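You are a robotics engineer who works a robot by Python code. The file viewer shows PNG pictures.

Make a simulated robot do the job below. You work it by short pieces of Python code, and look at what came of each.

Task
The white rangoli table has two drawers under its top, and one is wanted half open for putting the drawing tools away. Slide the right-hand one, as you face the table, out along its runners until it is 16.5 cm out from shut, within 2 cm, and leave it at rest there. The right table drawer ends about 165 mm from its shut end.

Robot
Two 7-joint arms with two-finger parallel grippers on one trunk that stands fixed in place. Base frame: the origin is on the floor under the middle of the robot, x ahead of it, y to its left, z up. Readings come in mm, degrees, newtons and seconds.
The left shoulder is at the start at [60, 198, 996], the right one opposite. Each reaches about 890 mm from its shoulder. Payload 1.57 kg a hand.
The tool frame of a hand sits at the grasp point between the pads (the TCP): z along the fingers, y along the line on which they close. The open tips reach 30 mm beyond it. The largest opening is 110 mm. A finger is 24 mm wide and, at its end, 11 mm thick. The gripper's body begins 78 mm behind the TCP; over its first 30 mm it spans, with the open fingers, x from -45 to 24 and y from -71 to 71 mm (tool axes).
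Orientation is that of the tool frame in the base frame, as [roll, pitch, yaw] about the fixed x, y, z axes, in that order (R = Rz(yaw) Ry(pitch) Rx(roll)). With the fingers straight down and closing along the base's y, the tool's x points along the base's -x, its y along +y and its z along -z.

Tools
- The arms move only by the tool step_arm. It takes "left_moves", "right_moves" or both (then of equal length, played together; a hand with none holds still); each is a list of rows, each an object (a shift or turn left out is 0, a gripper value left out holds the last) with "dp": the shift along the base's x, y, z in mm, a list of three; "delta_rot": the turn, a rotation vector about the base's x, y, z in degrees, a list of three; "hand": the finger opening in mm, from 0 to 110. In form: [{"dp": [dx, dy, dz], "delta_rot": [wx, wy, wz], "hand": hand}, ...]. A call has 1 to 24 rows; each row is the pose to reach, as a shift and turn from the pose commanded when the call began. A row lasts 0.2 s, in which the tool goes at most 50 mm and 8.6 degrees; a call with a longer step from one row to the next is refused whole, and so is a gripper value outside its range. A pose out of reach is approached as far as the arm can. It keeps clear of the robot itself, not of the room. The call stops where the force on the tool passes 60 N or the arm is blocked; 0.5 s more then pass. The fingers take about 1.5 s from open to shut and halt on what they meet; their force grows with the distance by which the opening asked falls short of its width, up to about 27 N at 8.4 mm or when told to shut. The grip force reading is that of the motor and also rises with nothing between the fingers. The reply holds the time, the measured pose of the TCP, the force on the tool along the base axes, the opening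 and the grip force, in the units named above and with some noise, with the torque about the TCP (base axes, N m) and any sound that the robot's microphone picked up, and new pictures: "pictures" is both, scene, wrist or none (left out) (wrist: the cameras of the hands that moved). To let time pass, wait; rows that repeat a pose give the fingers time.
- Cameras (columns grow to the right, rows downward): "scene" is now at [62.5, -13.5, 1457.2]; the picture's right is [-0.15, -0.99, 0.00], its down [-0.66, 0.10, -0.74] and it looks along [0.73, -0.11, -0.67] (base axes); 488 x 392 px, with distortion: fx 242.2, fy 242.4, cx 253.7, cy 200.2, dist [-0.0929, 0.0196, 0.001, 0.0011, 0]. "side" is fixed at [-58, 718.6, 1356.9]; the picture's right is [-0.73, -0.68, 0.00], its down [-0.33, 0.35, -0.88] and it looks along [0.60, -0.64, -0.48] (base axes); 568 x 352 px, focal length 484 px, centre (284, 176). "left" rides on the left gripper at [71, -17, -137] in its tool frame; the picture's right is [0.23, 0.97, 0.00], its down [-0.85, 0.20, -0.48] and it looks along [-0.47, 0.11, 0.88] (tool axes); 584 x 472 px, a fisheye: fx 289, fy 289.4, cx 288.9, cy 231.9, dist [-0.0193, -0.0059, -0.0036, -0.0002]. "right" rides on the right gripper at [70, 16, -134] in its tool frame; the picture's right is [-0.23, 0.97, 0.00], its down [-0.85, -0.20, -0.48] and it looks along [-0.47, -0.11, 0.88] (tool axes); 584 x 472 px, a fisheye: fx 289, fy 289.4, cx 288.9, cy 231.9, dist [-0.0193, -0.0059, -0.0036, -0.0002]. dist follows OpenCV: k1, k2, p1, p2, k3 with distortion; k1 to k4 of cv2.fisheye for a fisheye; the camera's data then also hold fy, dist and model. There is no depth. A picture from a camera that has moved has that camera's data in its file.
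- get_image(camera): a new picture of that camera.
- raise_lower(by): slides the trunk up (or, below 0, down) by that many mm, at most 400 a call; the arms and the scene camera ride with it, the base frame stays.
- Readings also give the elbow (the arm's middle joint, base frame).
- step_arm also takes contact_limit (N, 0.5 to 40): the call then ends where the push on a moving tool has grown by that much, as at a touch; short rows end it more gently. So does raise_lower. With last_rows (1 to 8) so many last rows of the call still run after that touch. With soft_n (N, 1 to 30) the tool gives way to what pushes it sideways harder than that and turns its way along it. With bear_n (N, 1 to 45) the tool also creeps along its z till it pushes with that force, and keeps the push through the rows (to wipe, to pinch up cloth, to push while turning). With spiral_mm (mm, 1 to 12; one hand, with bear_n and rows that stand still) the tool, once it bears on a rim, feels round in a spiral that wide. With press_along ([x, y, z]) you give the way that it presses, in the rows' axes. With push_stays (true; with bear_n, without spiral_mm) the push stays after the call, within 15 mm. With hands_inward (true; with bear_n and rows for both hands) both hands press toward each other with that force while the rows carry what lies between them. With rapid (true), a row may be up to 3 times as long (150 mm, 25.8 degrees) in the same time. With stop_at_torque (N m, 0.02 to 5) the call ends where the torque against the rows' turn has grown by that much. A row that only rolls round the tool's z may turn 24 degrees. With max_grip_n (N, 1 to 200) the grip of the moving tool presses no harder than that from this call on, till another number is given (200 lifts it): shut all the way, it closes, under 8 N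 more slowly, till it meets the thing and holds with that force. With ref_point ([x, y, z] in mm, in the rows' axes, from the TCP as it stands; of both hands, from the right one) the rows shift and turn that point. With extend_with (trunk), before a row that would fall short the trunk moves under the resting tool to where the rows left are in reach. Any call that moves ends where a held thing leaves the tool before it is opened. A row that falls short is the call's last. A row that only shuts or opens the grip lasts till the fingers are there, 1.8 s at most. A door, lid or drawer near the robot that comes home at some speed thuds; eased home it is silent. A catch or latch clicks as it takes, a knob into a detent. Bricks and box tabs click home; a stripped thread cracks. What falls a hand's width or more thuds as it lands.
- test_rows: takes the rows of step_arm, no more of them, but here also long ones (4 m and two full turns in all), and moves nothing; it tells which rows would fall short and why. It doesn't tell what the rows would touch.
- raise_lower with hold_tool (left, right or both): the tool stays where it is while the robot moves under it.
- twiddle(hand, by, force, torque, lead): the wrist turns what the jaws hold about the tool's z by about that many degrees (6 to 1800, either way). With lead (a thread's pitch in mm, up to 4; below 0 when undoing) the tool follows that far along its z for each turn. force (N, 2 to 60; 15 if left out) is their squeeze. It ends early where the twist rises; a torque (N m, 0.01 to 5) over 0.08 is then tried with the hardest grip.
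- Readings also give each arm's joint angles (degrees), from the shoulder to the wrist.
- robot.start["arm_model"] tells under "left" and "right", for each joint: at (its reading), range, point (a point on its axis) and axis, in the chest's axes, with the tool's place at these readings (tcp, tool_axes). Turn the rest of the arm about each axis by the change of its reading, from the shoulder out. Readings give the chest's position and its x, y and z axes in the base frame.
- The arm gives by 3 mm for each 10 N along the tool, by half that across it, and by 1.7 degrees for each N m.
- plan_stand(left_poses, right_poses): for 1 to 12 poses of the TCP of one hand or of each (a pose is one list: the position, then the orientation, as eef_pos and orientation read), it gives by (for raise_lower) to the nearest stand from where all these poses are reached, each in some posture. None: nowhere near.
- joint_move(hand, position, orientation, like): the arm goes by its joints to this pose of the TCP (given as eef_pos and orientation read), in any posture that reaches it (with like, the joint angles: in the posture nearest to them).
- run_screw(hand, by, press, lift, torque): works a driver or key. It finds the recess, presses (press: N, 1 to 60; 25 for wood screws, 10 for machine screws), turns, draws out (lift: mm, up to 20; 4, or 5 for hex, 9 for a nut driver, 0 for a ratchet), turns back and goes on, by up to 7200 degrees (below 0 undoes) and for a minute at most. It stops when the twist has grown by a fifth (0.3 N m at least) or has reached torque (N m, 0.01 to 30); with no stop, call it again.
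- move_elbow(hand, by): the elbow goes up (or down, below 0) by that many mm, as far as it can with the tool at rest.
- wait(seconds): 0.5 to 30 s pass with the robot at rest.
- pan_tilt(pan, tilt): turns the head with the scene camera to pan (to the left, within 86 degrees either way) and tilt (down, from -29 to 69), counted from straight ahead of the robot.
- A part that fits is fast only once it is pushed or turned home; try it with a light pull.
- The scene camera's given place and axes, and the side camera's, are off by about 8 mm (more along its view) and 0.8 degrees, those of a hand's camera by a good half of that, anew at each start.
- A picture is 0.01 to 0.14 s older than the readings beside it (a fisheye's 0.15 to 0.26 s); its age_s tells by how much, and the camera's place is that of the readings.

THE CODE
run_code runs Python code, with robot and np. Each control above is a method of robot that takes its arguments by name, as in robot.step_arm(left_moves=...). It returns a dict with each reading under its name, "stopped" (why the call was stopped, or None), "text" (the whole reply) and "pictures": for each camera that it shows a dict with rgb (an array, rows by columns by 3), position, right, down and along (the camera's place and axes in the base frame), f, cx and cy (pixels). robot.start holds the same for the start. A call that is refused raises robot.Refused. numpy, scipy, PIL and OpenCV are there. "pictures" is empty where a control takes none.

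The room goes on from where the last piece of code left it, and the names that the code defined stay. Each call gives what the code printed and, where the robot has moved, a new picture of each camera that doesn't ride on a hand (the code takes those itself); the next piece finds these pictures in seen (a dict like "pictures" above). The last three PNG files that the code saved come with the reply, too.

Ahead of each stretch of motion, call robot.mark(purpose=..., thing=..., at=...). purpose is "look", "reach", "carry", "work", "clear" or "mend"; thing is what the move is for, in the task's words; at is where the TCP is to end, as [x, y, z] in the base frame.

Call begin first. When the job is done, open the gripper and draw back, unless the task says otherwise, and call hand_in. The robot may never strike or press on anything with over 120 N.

Request:
begin()

```text
The code runs in /workdir/runs/start0.
time_s: 0.0
left_eef_pos: [477.7, 243.8, 881.9]
left_orientation: [-179.9, -0.1, -180.0]
left_wrist_force: [1.2, 0.1, -0.8]
left_torque: [-0.02, -0.04, 0.0]
left_grip_width: 110.1
left_finger_force: 0.0
left_joint angles: [1.5, 14.9, 1.9, 107.8, -23.9, 59.6, 13.0]
left_elbow: [172.1, 296.5, 1265.1]
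right_eef_pos: [450.5, -102.0, 884.7]
right_orientation: [180.0, -0.1, 179.9]
right_wrist_force: [-0.1, -0.6, -0.3]
right_torque: [0.02, 0.0, -0.02]
right_grip_width: 110.2
right_finger_force: 0.0
right_joint angles: [-16.5, 18.8, 3.1, 111.6, -23.4, 58.8, 33.3]
right_elbow: [186.9, -255.3, 1272.2]
trunk travel left (down, up): [-444.0, 146.0]
chest position: [1.4, -1.2, 995.5]
chest axes: [[1.0, -0.0002, -0.0016], [0.0002, 1.0, -0.0003], [0.0016, 0.0003, 1.0]]
head pan, tilt: [-8.8, 42.2]
at 0 s; pictures: scene, side
```

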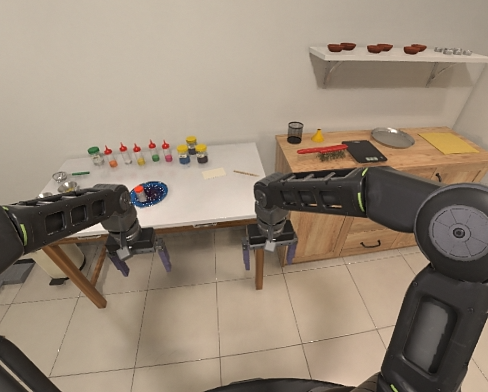

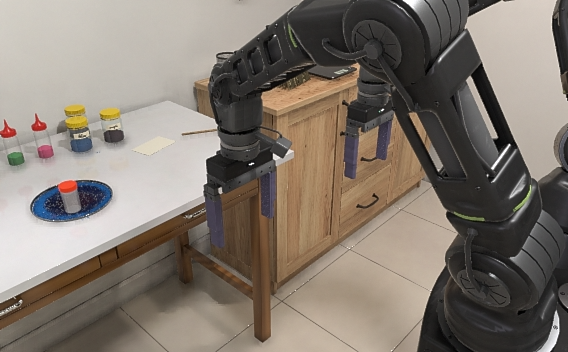

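```python
from PIL import Image
import cv2
print(robot.start.keys())
P={}
for c in ['scene','side','left','right']:
    r=robot.get_image(camera=c)
    p=r['pictures'][c]; P[c]=p
    print(c,{k:(v if k!='rgb' else v.shape) for k,v in p.items()})
def up(p,name,s=3,box=None):
    im=Image.fromarray(p['rgb'])
    if box: im=im.crop(box)
    im.resize((int(im.width*s),int(im.height*s)),Image.LANCZOS).save(name)
up(P['scene'],'scene.png',3)
up(P['left'],'left.png',2)
up(P['right'],'right.png',2)
print(robot.start['arm_model'])
```

```text
dict_keys(['stopped', 'text', 'time_s', 'left_eef_pos', 'left_orientation', 'left_wrist_force', 'left_torque', 'left_grip_width', 'left_finger_force', 'left_joint angles', 'left_elbow', 'right_eef_pos', 'right_orientation', 'right_wrist_force', 'right_torque', 'right_grip_width', 'right_finger_force', 'right_joint angles', 'right_elbow', 'trunk travel left (down, up)', 'chest position', 'chest axes', 'head pan, tilt', 'pictures', 'arm_model'])
scene {'position': array([  62.5,  -13.5, 1457.2]), 'right': array([-1.528e-01, -9.883e-01,  5.000e-04]), 'down': array([-0.6646,  0.1024, -0.7402]), 'along': array([ 0.7314, -0.1135, -0.6724]), 'f': 242.2, 'cx': 253.7, 'cy': 200.2, 'fy': 242.4, 'dist': array([-0.0929,  0.0196,  0.001 ,  0.0011,  0.    ]), 'model': 'radial', 'age_s': 0.046, 'rgb': (392, 488, 3)}
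side {'position': array([ -58. ,  718.6, 1356.9]), 'right': array([-0.7307, -0.6827,  0.    ]), 'down': array([-0.33  ,  0.3532, -0.8754]), 'along': array([ 0.5976, -0.6397, -0.4833]), 'f': 483.6, 'cx': 284.0, 'cy': 176.0, 'age_s': 0.032, 'rgb': (352, 568, 3)}
left {'position': array([ 406.3,  229.1, 1018.6]), 'right': array([-0.2263,  0.9741, -0.002 ]), 'down': array([0.8549, 0.1996, 0.4788]), 'along': array([ 0.4667,  0.1066, -0.878 ]), 'f': 289.0, 'cx': 288.9, 'cy': 231.9, 'fy': 289.4, 'dist': array([-0.0193, -0.0059, -0.0036, -0.0002]), 'model': 'fisheye', 'age_s': 0.218, 'rgb': (472, 584, 3)}
right {'position': array([ 380.6,  -85.2, 1017.9]), 'right': array([ 2.264e-01,  9.740e-01, -3.000e-04]), 'down': array([ 0.8559, -0.1988,  0.4775]), 'along': array([ 0.4651, -0.1084, -0.8787]), 'f': 289.0, 'cx': 288.9, 'cy': 231.9, 'fy': 289.4, 'dist': array([-0.0193, -0.0059, -0.0036, -0.0002]), 'model': 'fisheye', 'age_s': 0.216, 'rgb': (472, 584, 3)}
{'left': {'at': [1.47, 14.91, 1.91, 107.76, -23.89, 59.64, 12.99], 'range': [[-129.0, 129.0], [-84.0, 118.0], [-147.0, 147.0], [2.0, 147.0], [-164.0, 164.0], [-81.0, 81.0], [-172.0, 172.0]], 'point': [[58.7, 143.2, -150.2], [58.4, 198.1, 0.4], [82.1, 229.3, 84.1], [172.1, 298.5, 270.9], [281.9, 288.2, 245.6], [473.8, 243.9, 131.2], [474.0, 243.9, 61.2]], 'axis': [[-0.0015, 0.3426, 0.9395], [-0.0251, 0.9392, -0.3425], [-0.2558, -0.3373, -0.906], [0.007, 0.9365, -0.3506], [-0.8426, 0.1944, 0.5023], [0.2245, 0.9745, -0.0005], [-0.0035, 0.0013, 1.0]], 'slides': [False, False, False, False, False, False, False], 'tcp': [474.6, 243.6, -111.9], 'tool_axes': [[-1.0, -0.0004, -0.0035], [-0.0004, 1.0, -0.0013], [0.0035, -0.0013, -1.0]]}, 'right': {'at': [-16.53, 18.78, 3.07, 111.56, -23.37, 58.83, 33.31], 'range': [[-129.0, 129.0], [-84.0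, 118.0], [-147.0, 147.0], [2.0, 147.0], [-164.0, 164.0], [-81.0, 81.0], [-172.0, 172.0]], 'point': [[58.7, -143.7, -150.3], [58.4, -198.7, 0.3], [86.8, -220.8, 85.4], [185.2, -257.5, 277.1], [284.1, -209.6, 250.2], [447.2, -102.5, 132.7], [447.4, -102.4, 62.7]], 'axis': [[0.0015, 0.3432, -0.9393], [-0.285, 0.9004, 0.3286], [0.3072, -0.2389, 0.9212], [-0.3333, 0.8797, 0.3393], [0.7162, 0.4703, -0.5157], [-0.5492, 0.8357, -0.0006], [0.0021, 0.0007, -1.0]], 'slides': [False, False, False, False, False, False, False], 'tcp': [447.8, -102.3, -110.3], 'tool_axes': [[-1.0, 0.0, -0.0021], [0.0, 1.0, 0.0007], [0.0021, 0.0007, -1.0]]}}
at 0 s; pictures: scene.png, left.png, right.png
```

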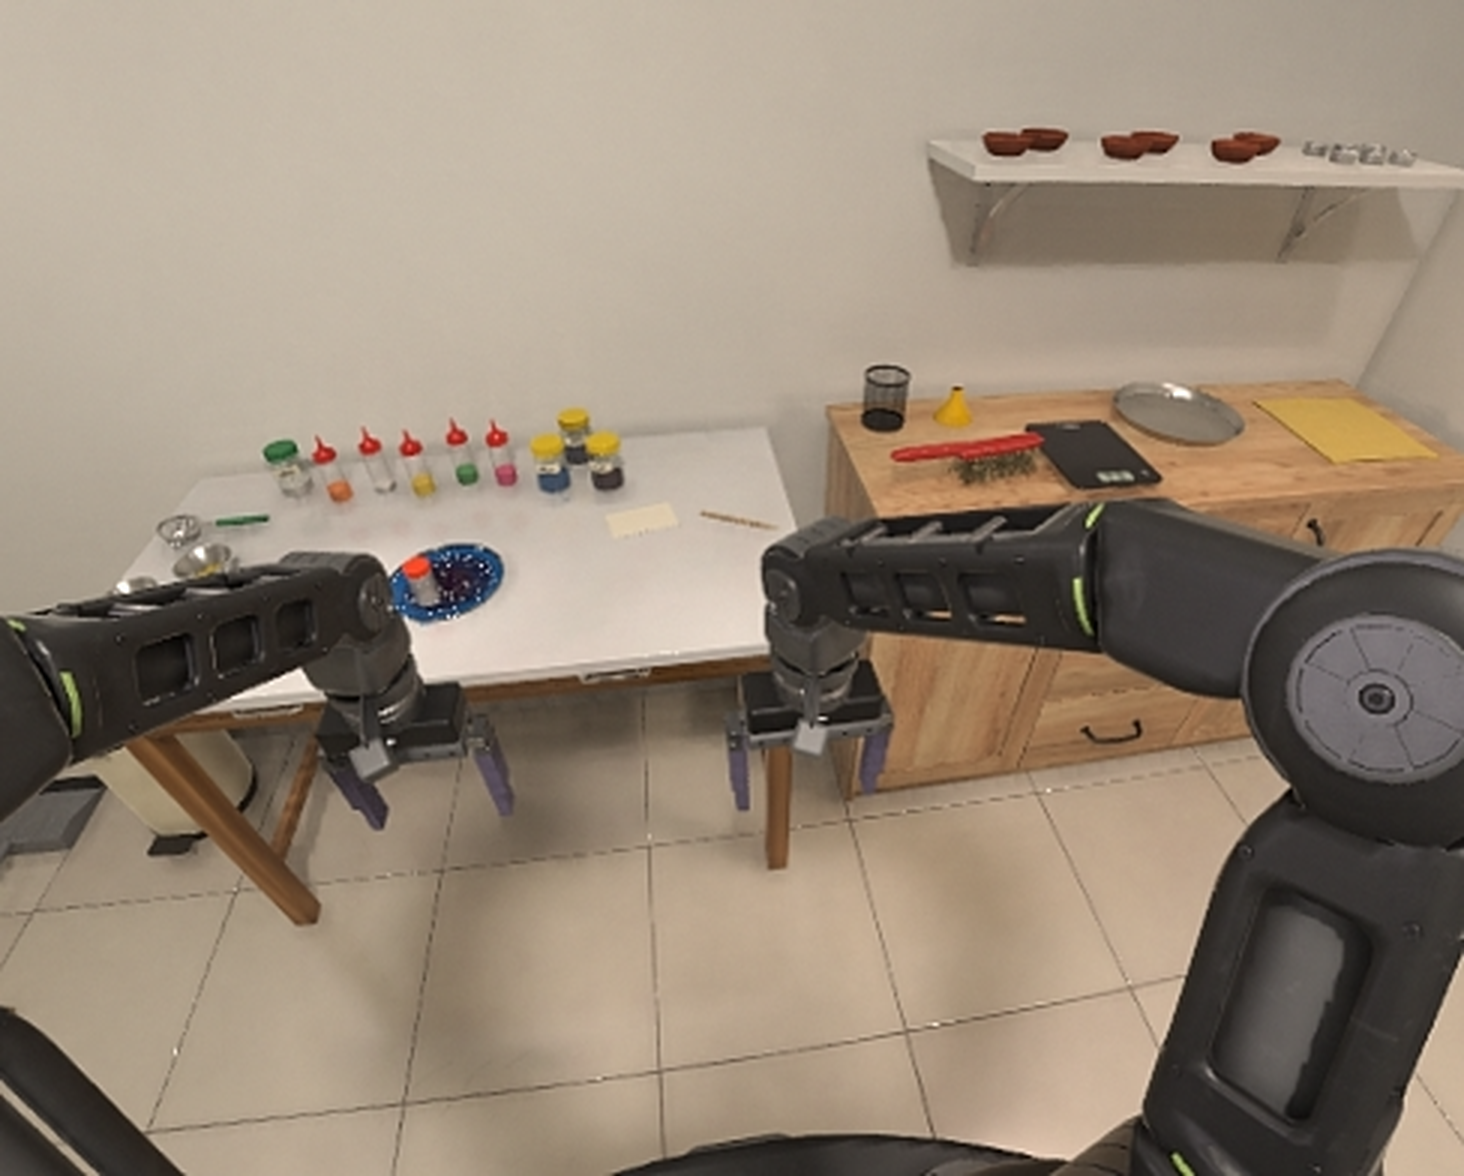

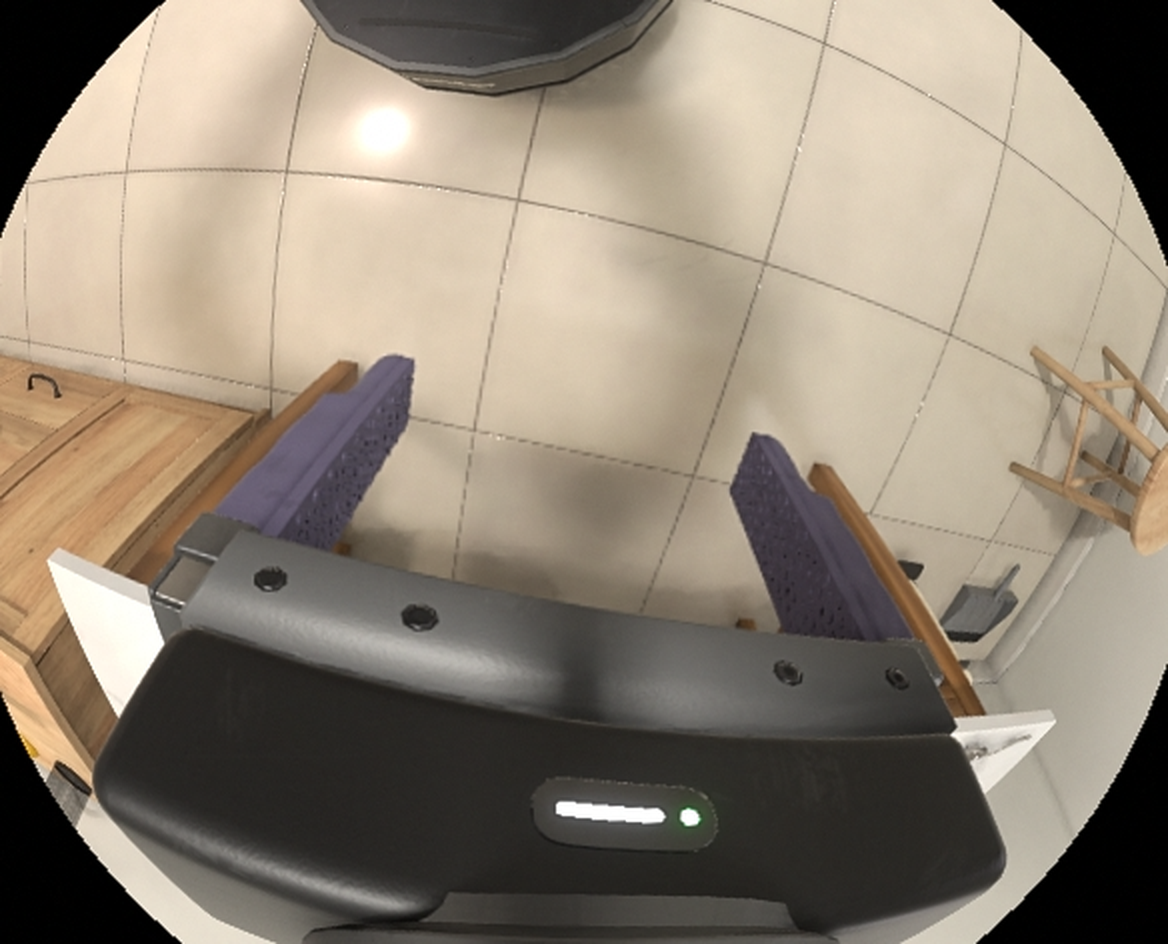

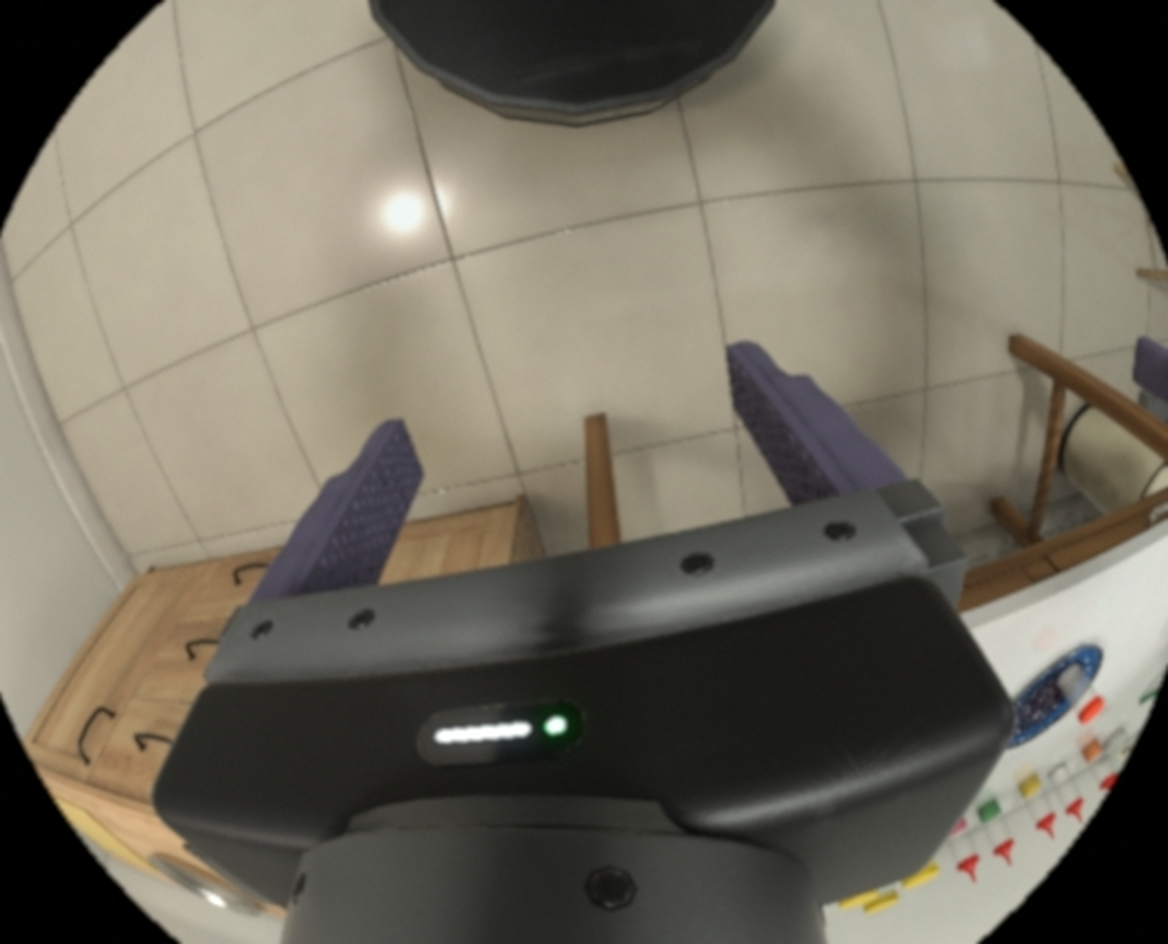

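```python
def avg(cam,n=8):
    ims=[]
    for i in range(n):
        p=robot.get_image(camera=cam)['pictures'][cam]; ims.append(p['rgb'].astype(float))
    q=dict(p); q['rgb']=np.clip(np.mean(ims,0),0,255).astype(np.uint8); return q
S0=avg('scene'); D0=avg('side')
up(S0,'a.png',10,(150,195,280,260))
up(D0,'b.png',8,(130,160,290,270))
up(D0,'c.png',2.6)
```

```text
at 0 s; pictures: a.png, b.png, c.png
```

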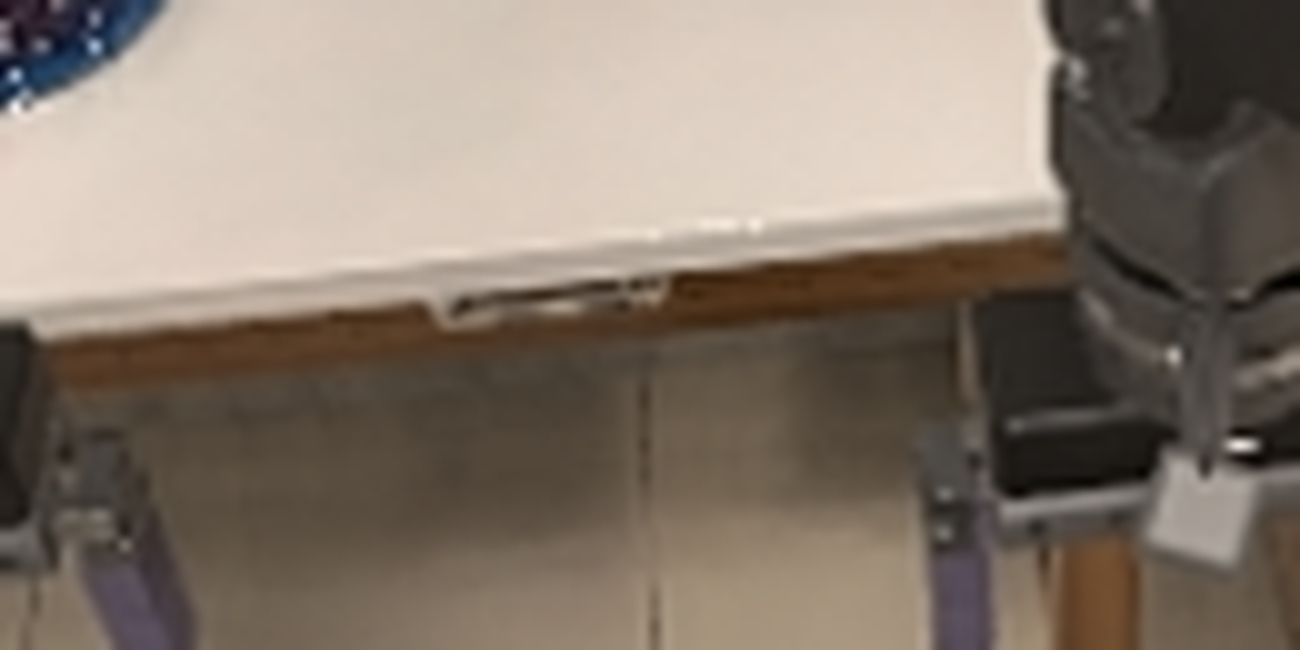

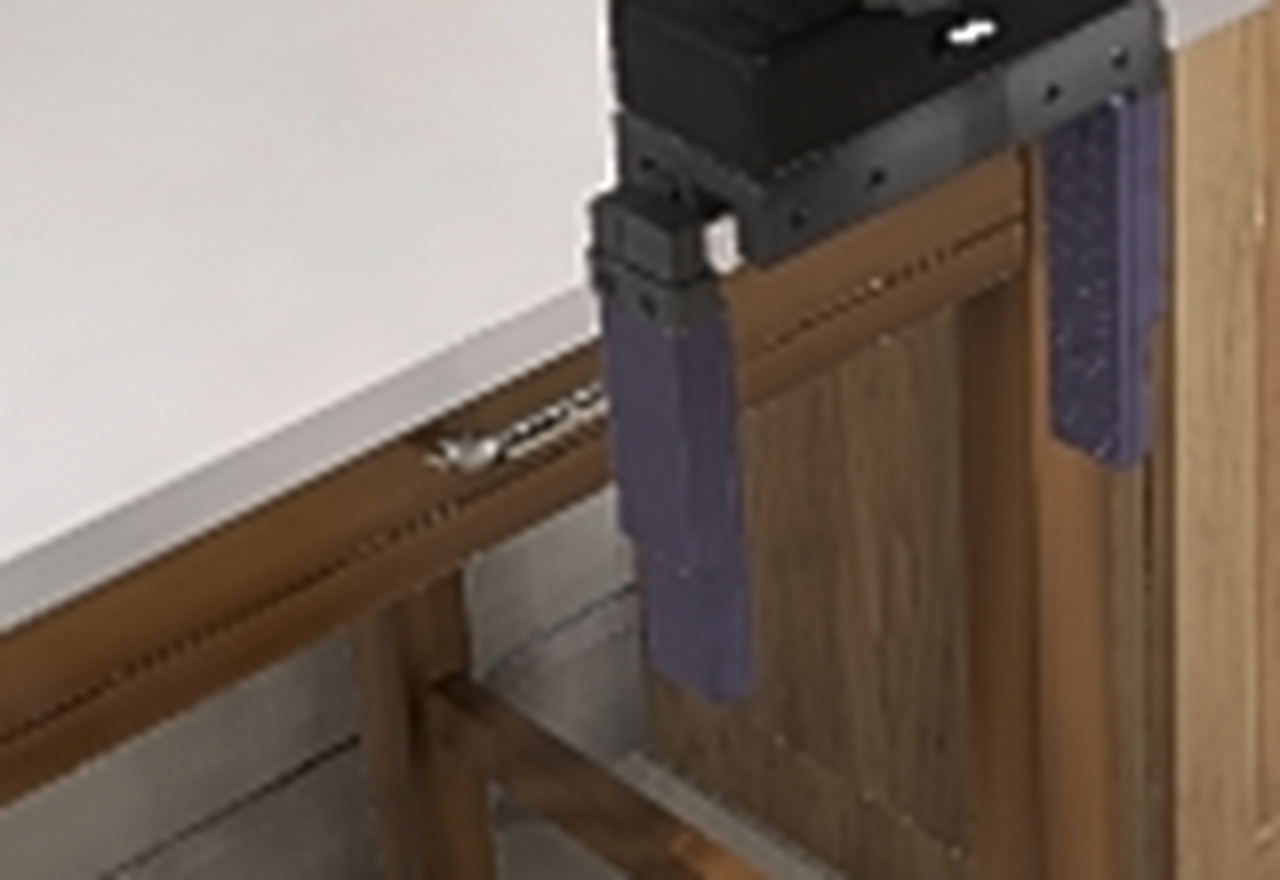

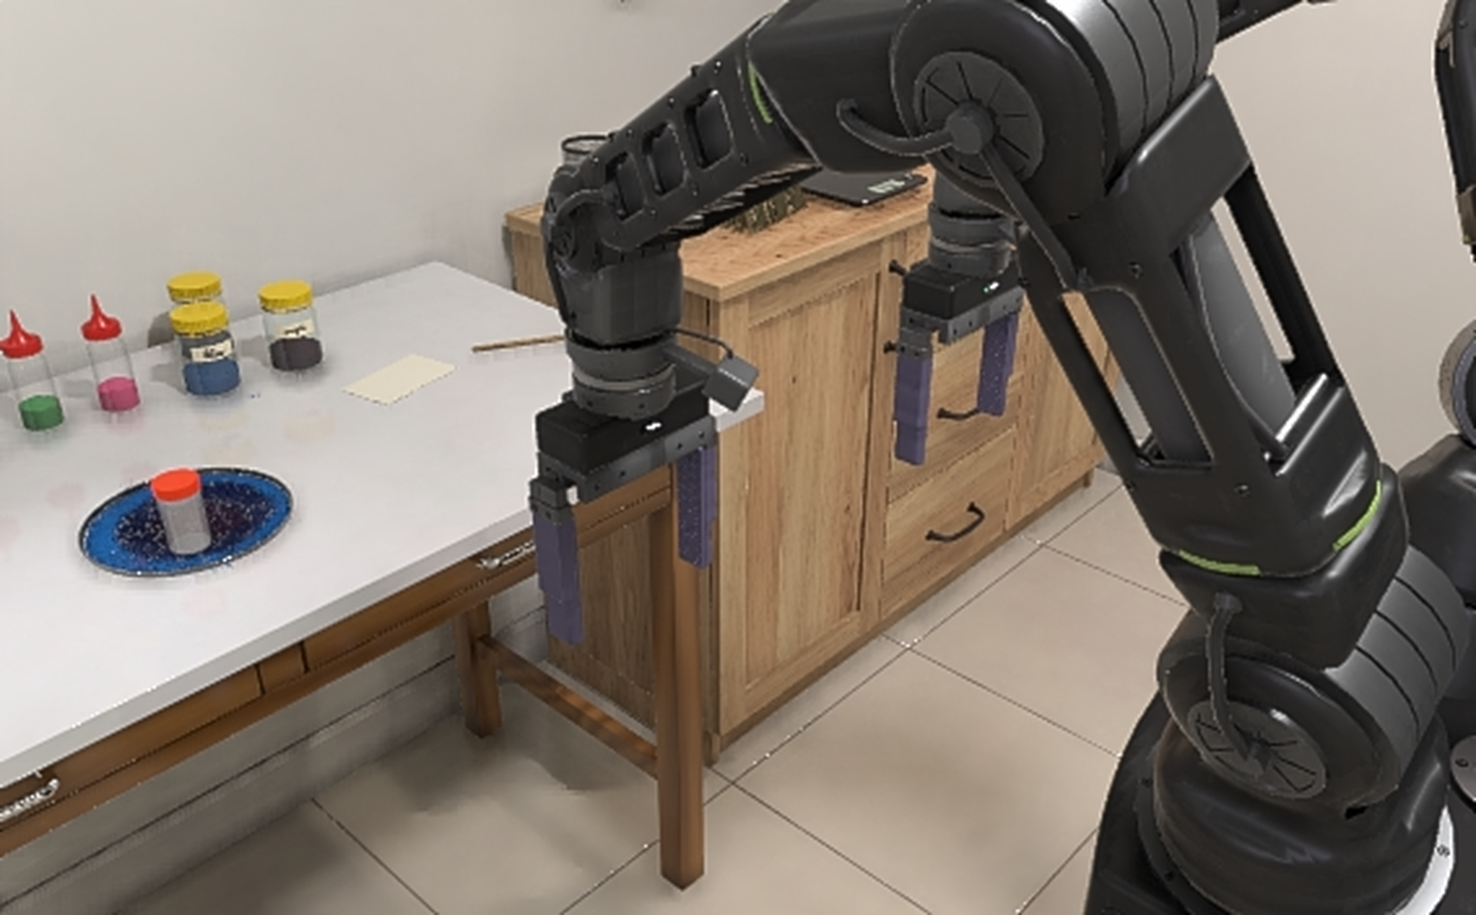

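```python
def ray(p,u,v):
    K=np.array([[p['f'],0,p['cx']],[0,p.get('fy',p['f']),p['cy']],[0,0,1.]])
    pt=np.array([[[u,v]]],float)
    if p.get('model')=='fisheye': x,y=cv2.fisheye.undistortPoints(pt,K,np.array(p['dist'],float))[0,0]
    elif 'dist' in p: x,y=cv2.undistortPoints(pt,K,np.array(p['dist'],float))[0,0]
    else: x,y=(u-p['cx'])/p['f'],(v-p['cy'])/p['f']
    d=x*p['right']+y*p['down']+p['along']; return np.array(p['position'],float),d/np.linalg.norm(d)
def proj(p,X):
    X=np.atleast_2d(np.array(X,float))-p['position']
    c=np.stack([X@p['right'],X@p['down'],X@p['along']],1)
    K=np.array([[p['f'],0,p['cx']],[0,p.get('fy',p['f']),p['cy']],[0,0,1.]])
    if p.get('model')=='fisheye': return cv2.fisheye.projectPoints(c[None],np.zeros(3),np.zeros(3),K,np.array(p['dist'],float))[0].reshape(-1,2)
    return cv2.projectPoints(c,np.zeros(3),np.zeros(3),K,np.array(p.get('dist',np.zeros(5)),float))[0].reshape(-1,2)
def tri(*rs):
    A=np.zeros((3,3));b=np.zeros(3)
    for o,d in rs:
        M=np.eye(3)-np.outer(d,d);A+=M;b+=M@o
    X=np.linalg.solve(A,b)
    return X.round(1),[round(float(np.linalg.norm(np.cross(X-o,d))),1) for o,d in rs]
def onz(r,z): o,d=r; return (o+d*(z-o[2])/d[2]).round(1)
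def onx(r,x): o,d=r; return (o+d*(x-o[0])/d[0]).round(1)
sc=lambda u,v,s=3:ray(S0,u/s-.5,v/s-.5)
sd=lambda u,v,s=2.6:ray(D0,u/s-.5,v/s-.5)
print('handle L end',tri(ray(S0,194,226.5),ray(D0,188.3,216.4)))
print('far right corner',tri(sc(767,427),sd(437,262)))
print('leg foot',tri(sc(767,869),sd(683,890)))
print('red cap',tri(sc(416,567),sd(176,480)))
print('paper',tri(sc(614,537),sd(388,404)),tri(sc(679,524),sd(455,368)))
print('cab foot',tri(sc(852,799),sd(716,764)))
print('left handle R end',tri(sc(300,710),sd(57,787)))
for z in (740,750,760):
    print(z,[onz(ray(S0,150+u/10-.5,195+v/10-.5),z) for u,v in [(0,305),(500,255),(1040,197)]],[onz(sd(u,v),z) for u,v in [(0,762),(300,620),(763,396)]])
```

```text
handle L end (array([801.6, 139.4, 674. ]), [11.1, 11.1])
far right corner (array([1399.6, -225.9,  731.9]), [12.8, 12.8])
leg foot (array([ 832.5, -137.1,  -17.9]), [15.2, 15.2])
red cap (array([929.8, 362.7, 811.5]), [9.5, 9.5])
paper (array([1047.7,   84.6,  743.4]), [9.7, 9.7]) (array([1075.1,  -23.7,  739.6]), [11.5, 11.5])
cab foot (array([ 991.8, -368.2,  -42.6]), [15.7, 15.7])
left handle R end (array([800.5, 548.5, 673.9]), [8.2, 8.2])
740 [array([760.2, 302.9, 740. ]), array([758.2, 101.3, 740. ]), array([ 757.6, -120.6,  740. ])] [array([784.2, 582.7, 740. ]), array([782. , 350.1, 740. ]), array([ 785. , -221.9,  740. ])]
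750 [array([750.5, 298.5, 750. ]), array([748.5,  99.7, 750. ]), array([ 747.9, -119.1,  750. ])] [array([770.6, 584.9, 750. ]), array([768.4, 356.1, 750. ]), array([ 771.3, -206.6,  750. ])]
760 [array([740.7, 294.1, 760. ]), array([738.8,  98.1, 760. ]), array([ 738.2, -117.6,  760. ])] [array([756.9, 587.1, 760. ]), array([754.8, 362. , 760. ]), array([ 757.6, -191.4,  760. ])]
at 0 s; pictures: none, as the robot has not moved
```

```python
from scipy.spatial.transform import Rotation as Rot
L0=avg('left',4); R0=avg('right',4)
tiles={'scene':(S0,3,[(648,846),(849,818),(661,1069),(906,1031),(406,1104),(443,870),(237,891),(1036,791),(1130,986)]),
'left':(L0,2,[(519,200),(287,172),(765,262),(476,430),(694,476),(127,172),(950,333),(826,42),(1006,143)]),
'right':(R0,2,[(453,258),(701,203),(916,180),(519,472),(737,428),(252,328),(195,131)]),
'side':(D0,2.6,[(906,647),(731,783),(1044,544)])}
for k,(p,s,pts) in tiles.items():
    print(k,[tuple(onz(ray(p,u/s-.5,v/s-.5),0)[:2]) for u,v in pts])
def Rof(o): return Rot.from_euler('xyz',o,degrees=True)
cur=np.array(robot.start['left_eef_pos']); Rc=Rof(robot.start['left_orientation'])
RA=Rot.from_matrix(np.array([[0,1,0],[0,0,1],[1,0,0]]).T)
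RB=Rot.from_matrix(np.array([[0,-1,0],[0,0,-1],[1,0,0]]).T)
for nm,Rt in (('A',RA),('B',RB)):
    rv=(Rt*Rc.inv()).as_rotvec(degrees=True)
    rows=[{'dp':list(np.array(t)-cur),'delta_rot':list(rv)} for t in ([680,85,682],[790,85,682],[615,85,682],[540,85,690])]
    print(nm,Rt.as_euler('xyz',degrees=True),rv,robot.test_rows(left_moves=rows)['text'])
```

```text
scene [(np.float64(898.9), np.float64(111.5)), (np.float64(900.6), np.float64(-341.6)), (np.float64(450.4), np.float64(110.2)), (np.float64(445.1), np.float64(-340.8)), (np.float64(449.1), np.float64(561.4)), (np.float64(900.7), np.float64(558.2)), (np.float64(903.4), np.float64(1009.8)), (np.float64(897.5), np.float64(-794.0)), (np.float64(444.6), np.float64(-795.0))]
left [(np.float64(467.7), np.float64(135.9)), (np.float64(469.8), np.float64(-313.1)), (np.float64(464.9), np.float64(586.3)), (np.float64(917.9), np.float64(138.1)), (np.float64(919.4), np.float64(589.5)), (np.float64(470.6), np.float64(-756.6)), (np.float64(462.5), np.float64(1042.6)), (np.float64(10.6), np.float64(588.4)), (np.float64(7.5), np.float64(1043.4))]
right [(np.float64(463.3), np.float64(-333.6)), (np.float64(464.6), np.float64(112.5)), (np.float64(462.2), np.float64(557.7)), (np.float64(908.1), np.float64(-332.5)), (np.float64(909.5), np.float64(114.9)), (np.float64(463.2), np.float64(-783.8)), (np.float64(16.3), np.float64(-780.5))]
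side [(np.float64(939.6), np.float64(-777.2)), (np.float64(932.7), np.float64(-322.5)), (np.float64(938.5), np.float64(-1234.7))]
A [90.  0. 90.] [ 69.3084275  -69.42928791 -69.3084275 ] every row is in reach
B [-90.   0. -90.] [-69.16100688 -69.2820323   69.40284668] every row is in reach
at 0 s; pictures: scene, side
```

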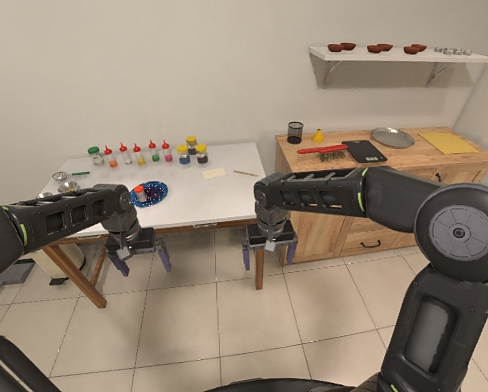

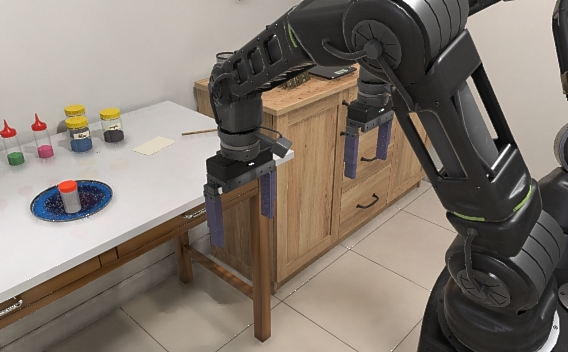

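```python
from scipy.optimize import least_squares
cams={'scene':S0,'side':D0,'left':L0,'right':R0}
def corr(p,c):
    q=dict(p); M=np.stack([p['right'],p['down'],p['along']],1)
    q['position']=p['position']+M@c[:3]
    M2=M@Rot.from_rotvec(c[3:],degrees=True).as_matrix()
    q['right'],q['down'],q['along']=M2.T; return q
px=lambda u,v,s,o=(0,0):np.array([o[0]+u/s-.5,o[1]+v/s-.5])
tobs=[]
for k,(p,s,pts) in tiles.items():
    for u,v in pts:
        X=onz(ray(p,*px(u,v,s)),0); tobs.append((k,px(u,v,s),round((X[0]-460)/450),round((X[1]-120)/450)))
rp=np.array(robot.start['right_eef_pos'])
known=[('side',px(650,672,8,(130,160)),cur+[12,66,-30]),('side',px(718,703,8,(130,160)),cur+[-12,66,-30]),('side',px(1053,440,8,(130,160)),cur+[12,-55,-30]),('side',px(1118,470,8,(130,160)),cur+[-12,-55,-30]),
('side',px(916,465,2.6),rp+[-12,66,-30]),('side',px(997,417,2.6),rp+[-12,-55,-30]),
('scene',px(380,828,3),cur+[-12,60,-30]),('scene',px(507,815,3),cur+[-12,-60,-30]),('scene',px(742,809,3),rp+[-12,60,-30]),('scene',px(869,792,3),rp+[-12,-60,-30])]
shared={'hL':[('scene',np.array([194,226.5])),('side',np.array([188.3,216.4]))],
'farR':[('scene',px(767,427,3)),('side',px(437,262,2.6))],
'cap':[('scene',px(416,567,3)),('side',px(176,480,2.6))],
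'pap1':[('scene',px(614,537,3)),('side',px(388,404,2.6))],
'pap2':[('scene',px(679,524,3)),('side',px(455,368,2.6))],
'nearR':[('left',px(48,560,2)),('side',px(763,396,2.6))]}
names=list(cams)
x0=np.concatenate([np.zeros(24),[460,120,450,0]]+[tri(*[ray(cams[k],*uv) for k,uv in o])[0] for o in shared.values()])
def res(x):
    C={k:corr(cams[k],x[6*i:6*i+6]) for i,k in enumerate(names)}; r=[]
    for i,k in enumerate(names):
        f=1 if i<2 else .55
        r+=list(x[6*i:6*i+6]/(f*np.array([5,5,8,.5,.5,.5])))
    ox,oy,a,th=x[24:28]; c,s=np.cos(np.radians(th)),np.sin(np.radians(th))
    for k,uv,i,j in tobs: r+=list((proj(C[k],[ox+a*(c*i-s*j),oy+a*(s*i+c*j),0])[0]-uv)/.6)
    for k,uv,X in known: r+=list((proj(C[k],X)[0]-uv)/1.2)
    for n,o in enumerate(shared.values()):
        for k,uv in o: r+=list((proj(C[k],x[28+3*n:31+3*n])[0]-uv)/.8)
    return np.array(r)
sol=least_squares(res,x0); x=sol.x
np.set_printoptions(suppress=True,precision=2)
print(sol.cost,len(sol.fun)); print(x[:24].reshape(4,6)); print(x[24:28]); print(dict(zip(shared,x[28:].reshape(-1,3))))
CC={k:x[6*i:6*i+6] for i,k in enumerate(names)}
Sc=corr(S0,CC['scene']);Dc=corr(D0,CC['side'])
for z in (745,755,765):
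    print(z,[onz(ray(Sc,150+u/10-.5,195+v/10-.5),z) for u,v in [(0,305),(500,255),(1040,197)]],[onz(ray(Dc,*px(u,v,2.6)),z) for u,v in [(0,762),(300,620),(763,396)]])
hz=x[30]
print([onz(ray(Sc,*px(u,v,10,(150,195))),hz) for u,v in [(440,322),(665,295),(430,300)]])
```

```text
18.80333199566636 124
[[-6.09  2.67  3.48  0.43 -0.49 -0.  ]
 [ 0.05 -1.65 -1.2  -0.29  0.41 -0.06]
 [-0.77 -2.55 -0.4   0.21 -0.45 -0.05]
 [ 2.59  1.46 -9.1   0.02  0.36  0.11]]
[462.27 126.27 451.22   0.08]
{'hL': array([785.72, 147.68, 688.76]), 'farR': array([1355.67, -204.08,  751.81]), 'cap': array([910.42, 366.28, 824.22]), 'pap1': array([1021.83,   94.76,  758.65]), 'pap2': array([1047.89,  -10.44,  755.86]), 'nearR': array([ 762.86, -211.33,  746.61])}
745 [array([763.7, 315.5, 745. ]), array([762. , 114.3, 745. ]), array([ 761.9, -106.5,  745. ])] [array([767.5, 580.4, 745. ]), array([763.8, 351.1, 745. ]), array([ 762.9, -212.2,  745. ])]
755 [array([753.8, 310.9, 755. ]), array([752.2, 112.6, 755. ]), array([ 752.1, -105.1,  755. ])] [array([754.1, 582.7, 755. ]), array([750.4, 357.1, 755. ]), array([ 749.6, -197. ,  755. ])]
765 [array([743.9, 306.4, 765. ]), array([742.3, 110.9, 765. ]), array([ 742.2, -103.7,  765. ])] [array([740.6, 584.9, 765. ]), array([737.1, 363.1, 765. ]), array([ 736.2, -181.9,  765. ])]
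[array([781.6, 148.9, 688.8]), array([783.1,  53.1, 688.8]), array([795. , 153.6, 688.8])]
at 0 s; pictures: none, as the robot has not moved
```

```python
def path(p0,R0_,p1,R1,n,h0=None,h1=None):
    rv=(R1*R0_.inv()).as_rotvec(degrees=True); rows=[]
    for i in range(1,n+1):
        t=i/n; s=t*t*(3-2*t)
        r={'dp':[float(a) for a in (np.array(p1)-p0)*s],'delta_rot':[float(a) for a in rv*s]}
        if h1 is not None: r['hand']=float(h1)
        rows.append(r)
    return rows
pre=[690,101,687]
rows=path(cur,Rc,pre,RA,22,h1=34)
t=robot.test_rows(left_moves=rows)['text']; print(t)
if 'every row' in t:
    robot.mark(purpose='reach',thing='handle of the right table drawer',at=pre)
    r=robot.step_arm(left_moves=rows); print(r['text'])
    L1=avg('left',4); r1=r; up(L1,'left.png',2.5)
```

```text
every row is in reach
time_s: 5.4
left_eef_pos: [688.4, 100.3, 688.5]
left_orientation: [90.0, -0.2, 90.1]
left_wrist_force: [0.8, -0.2, -0.1]
left_torque: [0.01, 0.03, 0.02]
left_grip_width: 33.4
left_finger_force: 0.0
left_joint angles: [-34.0, 94.7, -37.6, 91.2, -149.7, 74.5, 104.9]
left_elbow: [327.7, 36.3, 998.6]
right_eef_pos: [450.3, -102.5, 884.4]
right_orientation: [180.0, -0.1, 179.9]
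right_wrist_force: [-0.3, 0.2, -0.6]
right_torque: [0.0, -0.01, 0.04]
right_grip_width: 110.2
right_finger_force: 0.0
right_joint angles: [-16.5, 18.7, 3.1, 111.6, -23.4, 58.9, 33.3]
right_elbow: [186.9, -255.3, 1272.2]
left joints allow a turn about the tool's z of: [300.0, -80.0]
trunk travel left (down, up): [-444.0, 146.0]
chest position: [2.2, -0.6, 995.1]
chest axes: [[1.0, 0.0, -0.0019], [0.0, 1.0, 0.0004], [0.0019, -0.0004, 1.0]]
head pan, tilt: [-8.8, 42.2]
at 5 s; pictures: scene, side, left.png
```

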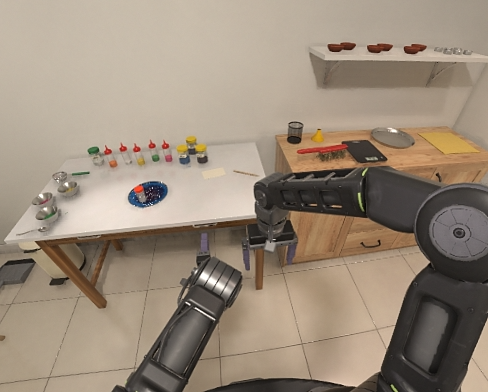

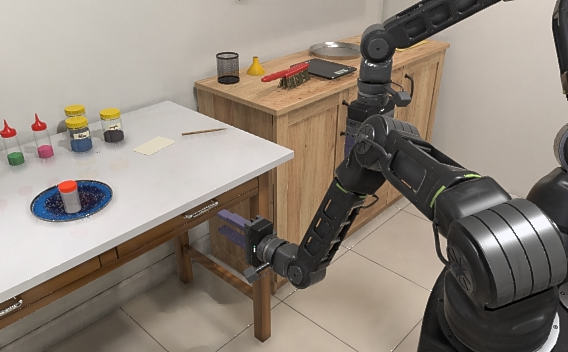

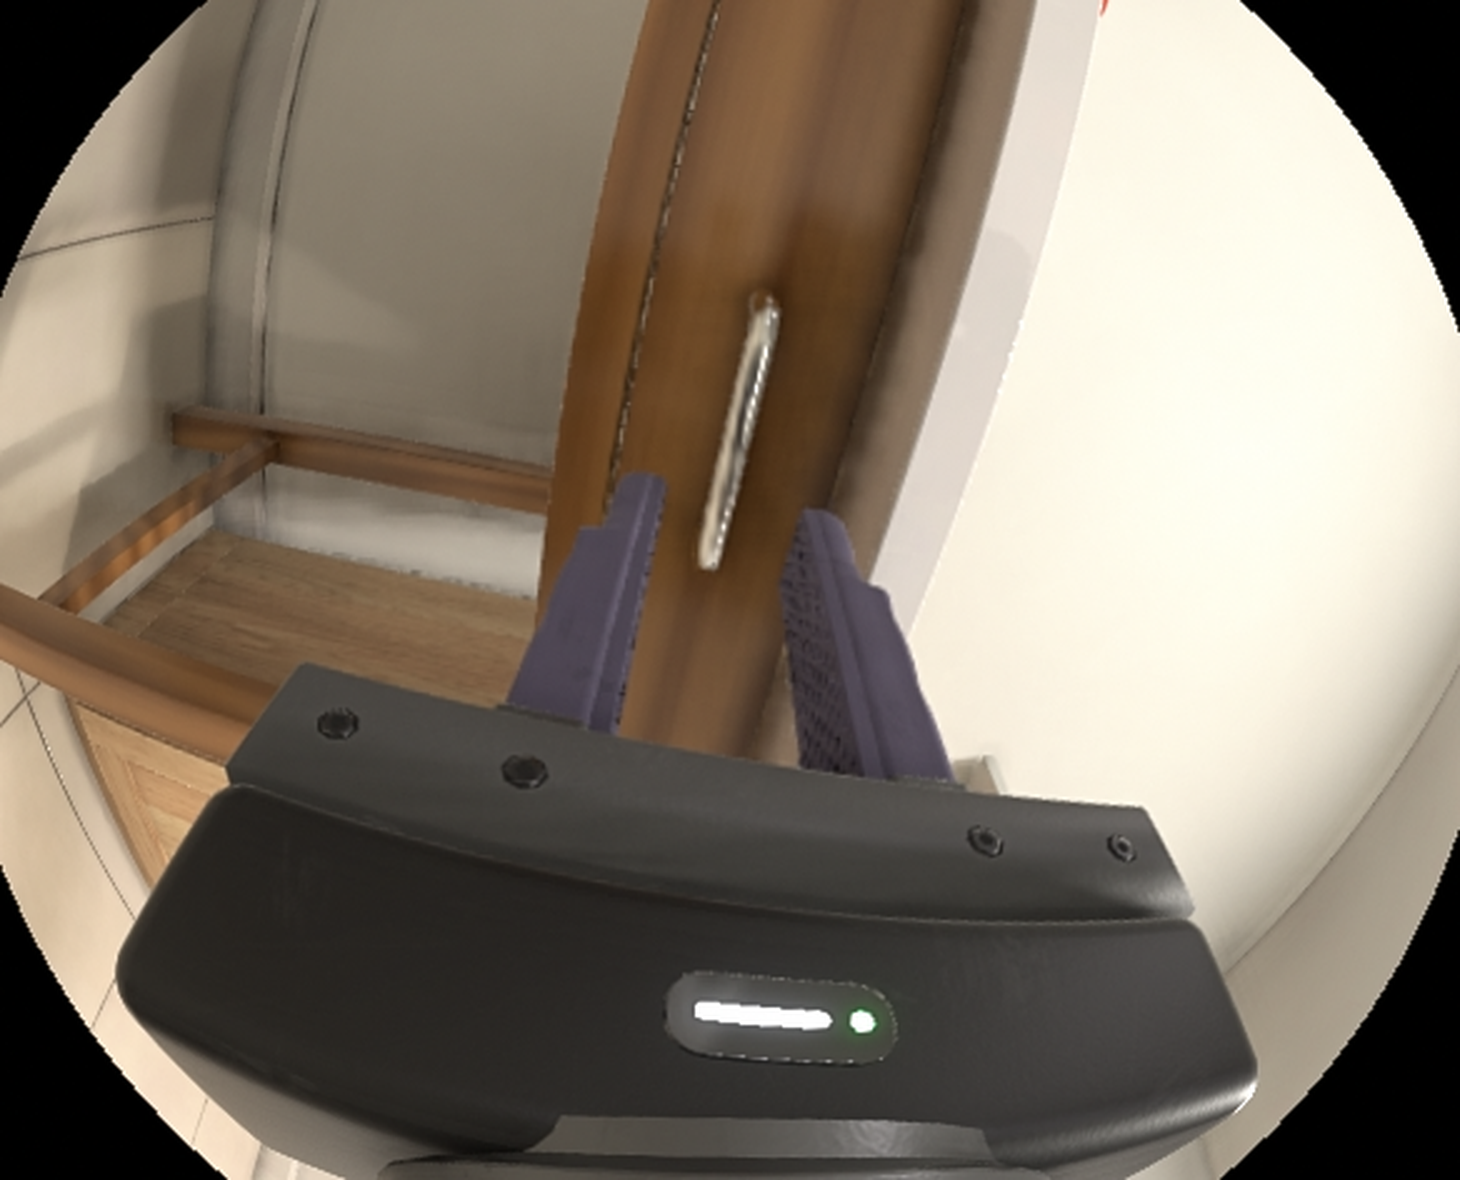

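```python
S1=avg('scene');D1=avg('side')
print({k:v for k,v in L1.items() if k!='rgb'}); print(S1['position'])
up(S1,'a.png',14,(170,205,250,270))
up(D1,'b.png',12,(165,180,275,260))
up(L1,'c.png',7,(230,100,400,260))
Lc=corr(L1,CC['left'])
tcp=np.array(r1['left_eef_pos'])
for dz in (-27.7,-16.7,16.7,27.7):
    print(dz,[(proj(c,[tcp+[30,12,dz],tcp+[30,-12,dz]])+.5-[230,100])*7 for c in (L1,Lc)])
```

```text
{'position': array([552.6, 173. , 672.4]), 'right': array([-0.  ,  0.22,  0.97]), 'down': array([-0.48, -0.86,  0.2 ]), 'along': array([ 0.88, -0.46,  0.11]), 'f': 289.0, 'cx': 288.9, 'cy': 231.9, 'fy': 289.4, 'dist': array([-0.02, -0.01, -0.  , -0.  ]), 'model': 'fisheye', 'age_s': 0.233}
[  63.   -14.6 1457.1]
-27.7 [array([[124.42, 590.68],
       [ 81.6 , 833.3 ]]), array([[149.31, 627.4 ],
       [106.23, 868.34]])]
-16.7 [array([[247.93, 615.69],
       [198.47, 856.85]]), array([[272.83, 652.58],
       [223.  , 891.99]])]
16.7 [array([[618.84, 695.35],
       [550.55, 928.19]]), array([[643.12, 732.1 ],
       [574.21, 963.06]])]
27.7 [array([[736.43, 722.04],
       [662.83, 951.06]]), array([[760.31, 758.52],
       [686.05, 985.68]])]
at 5 s; pictures: a.png, b.png, c.png
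```

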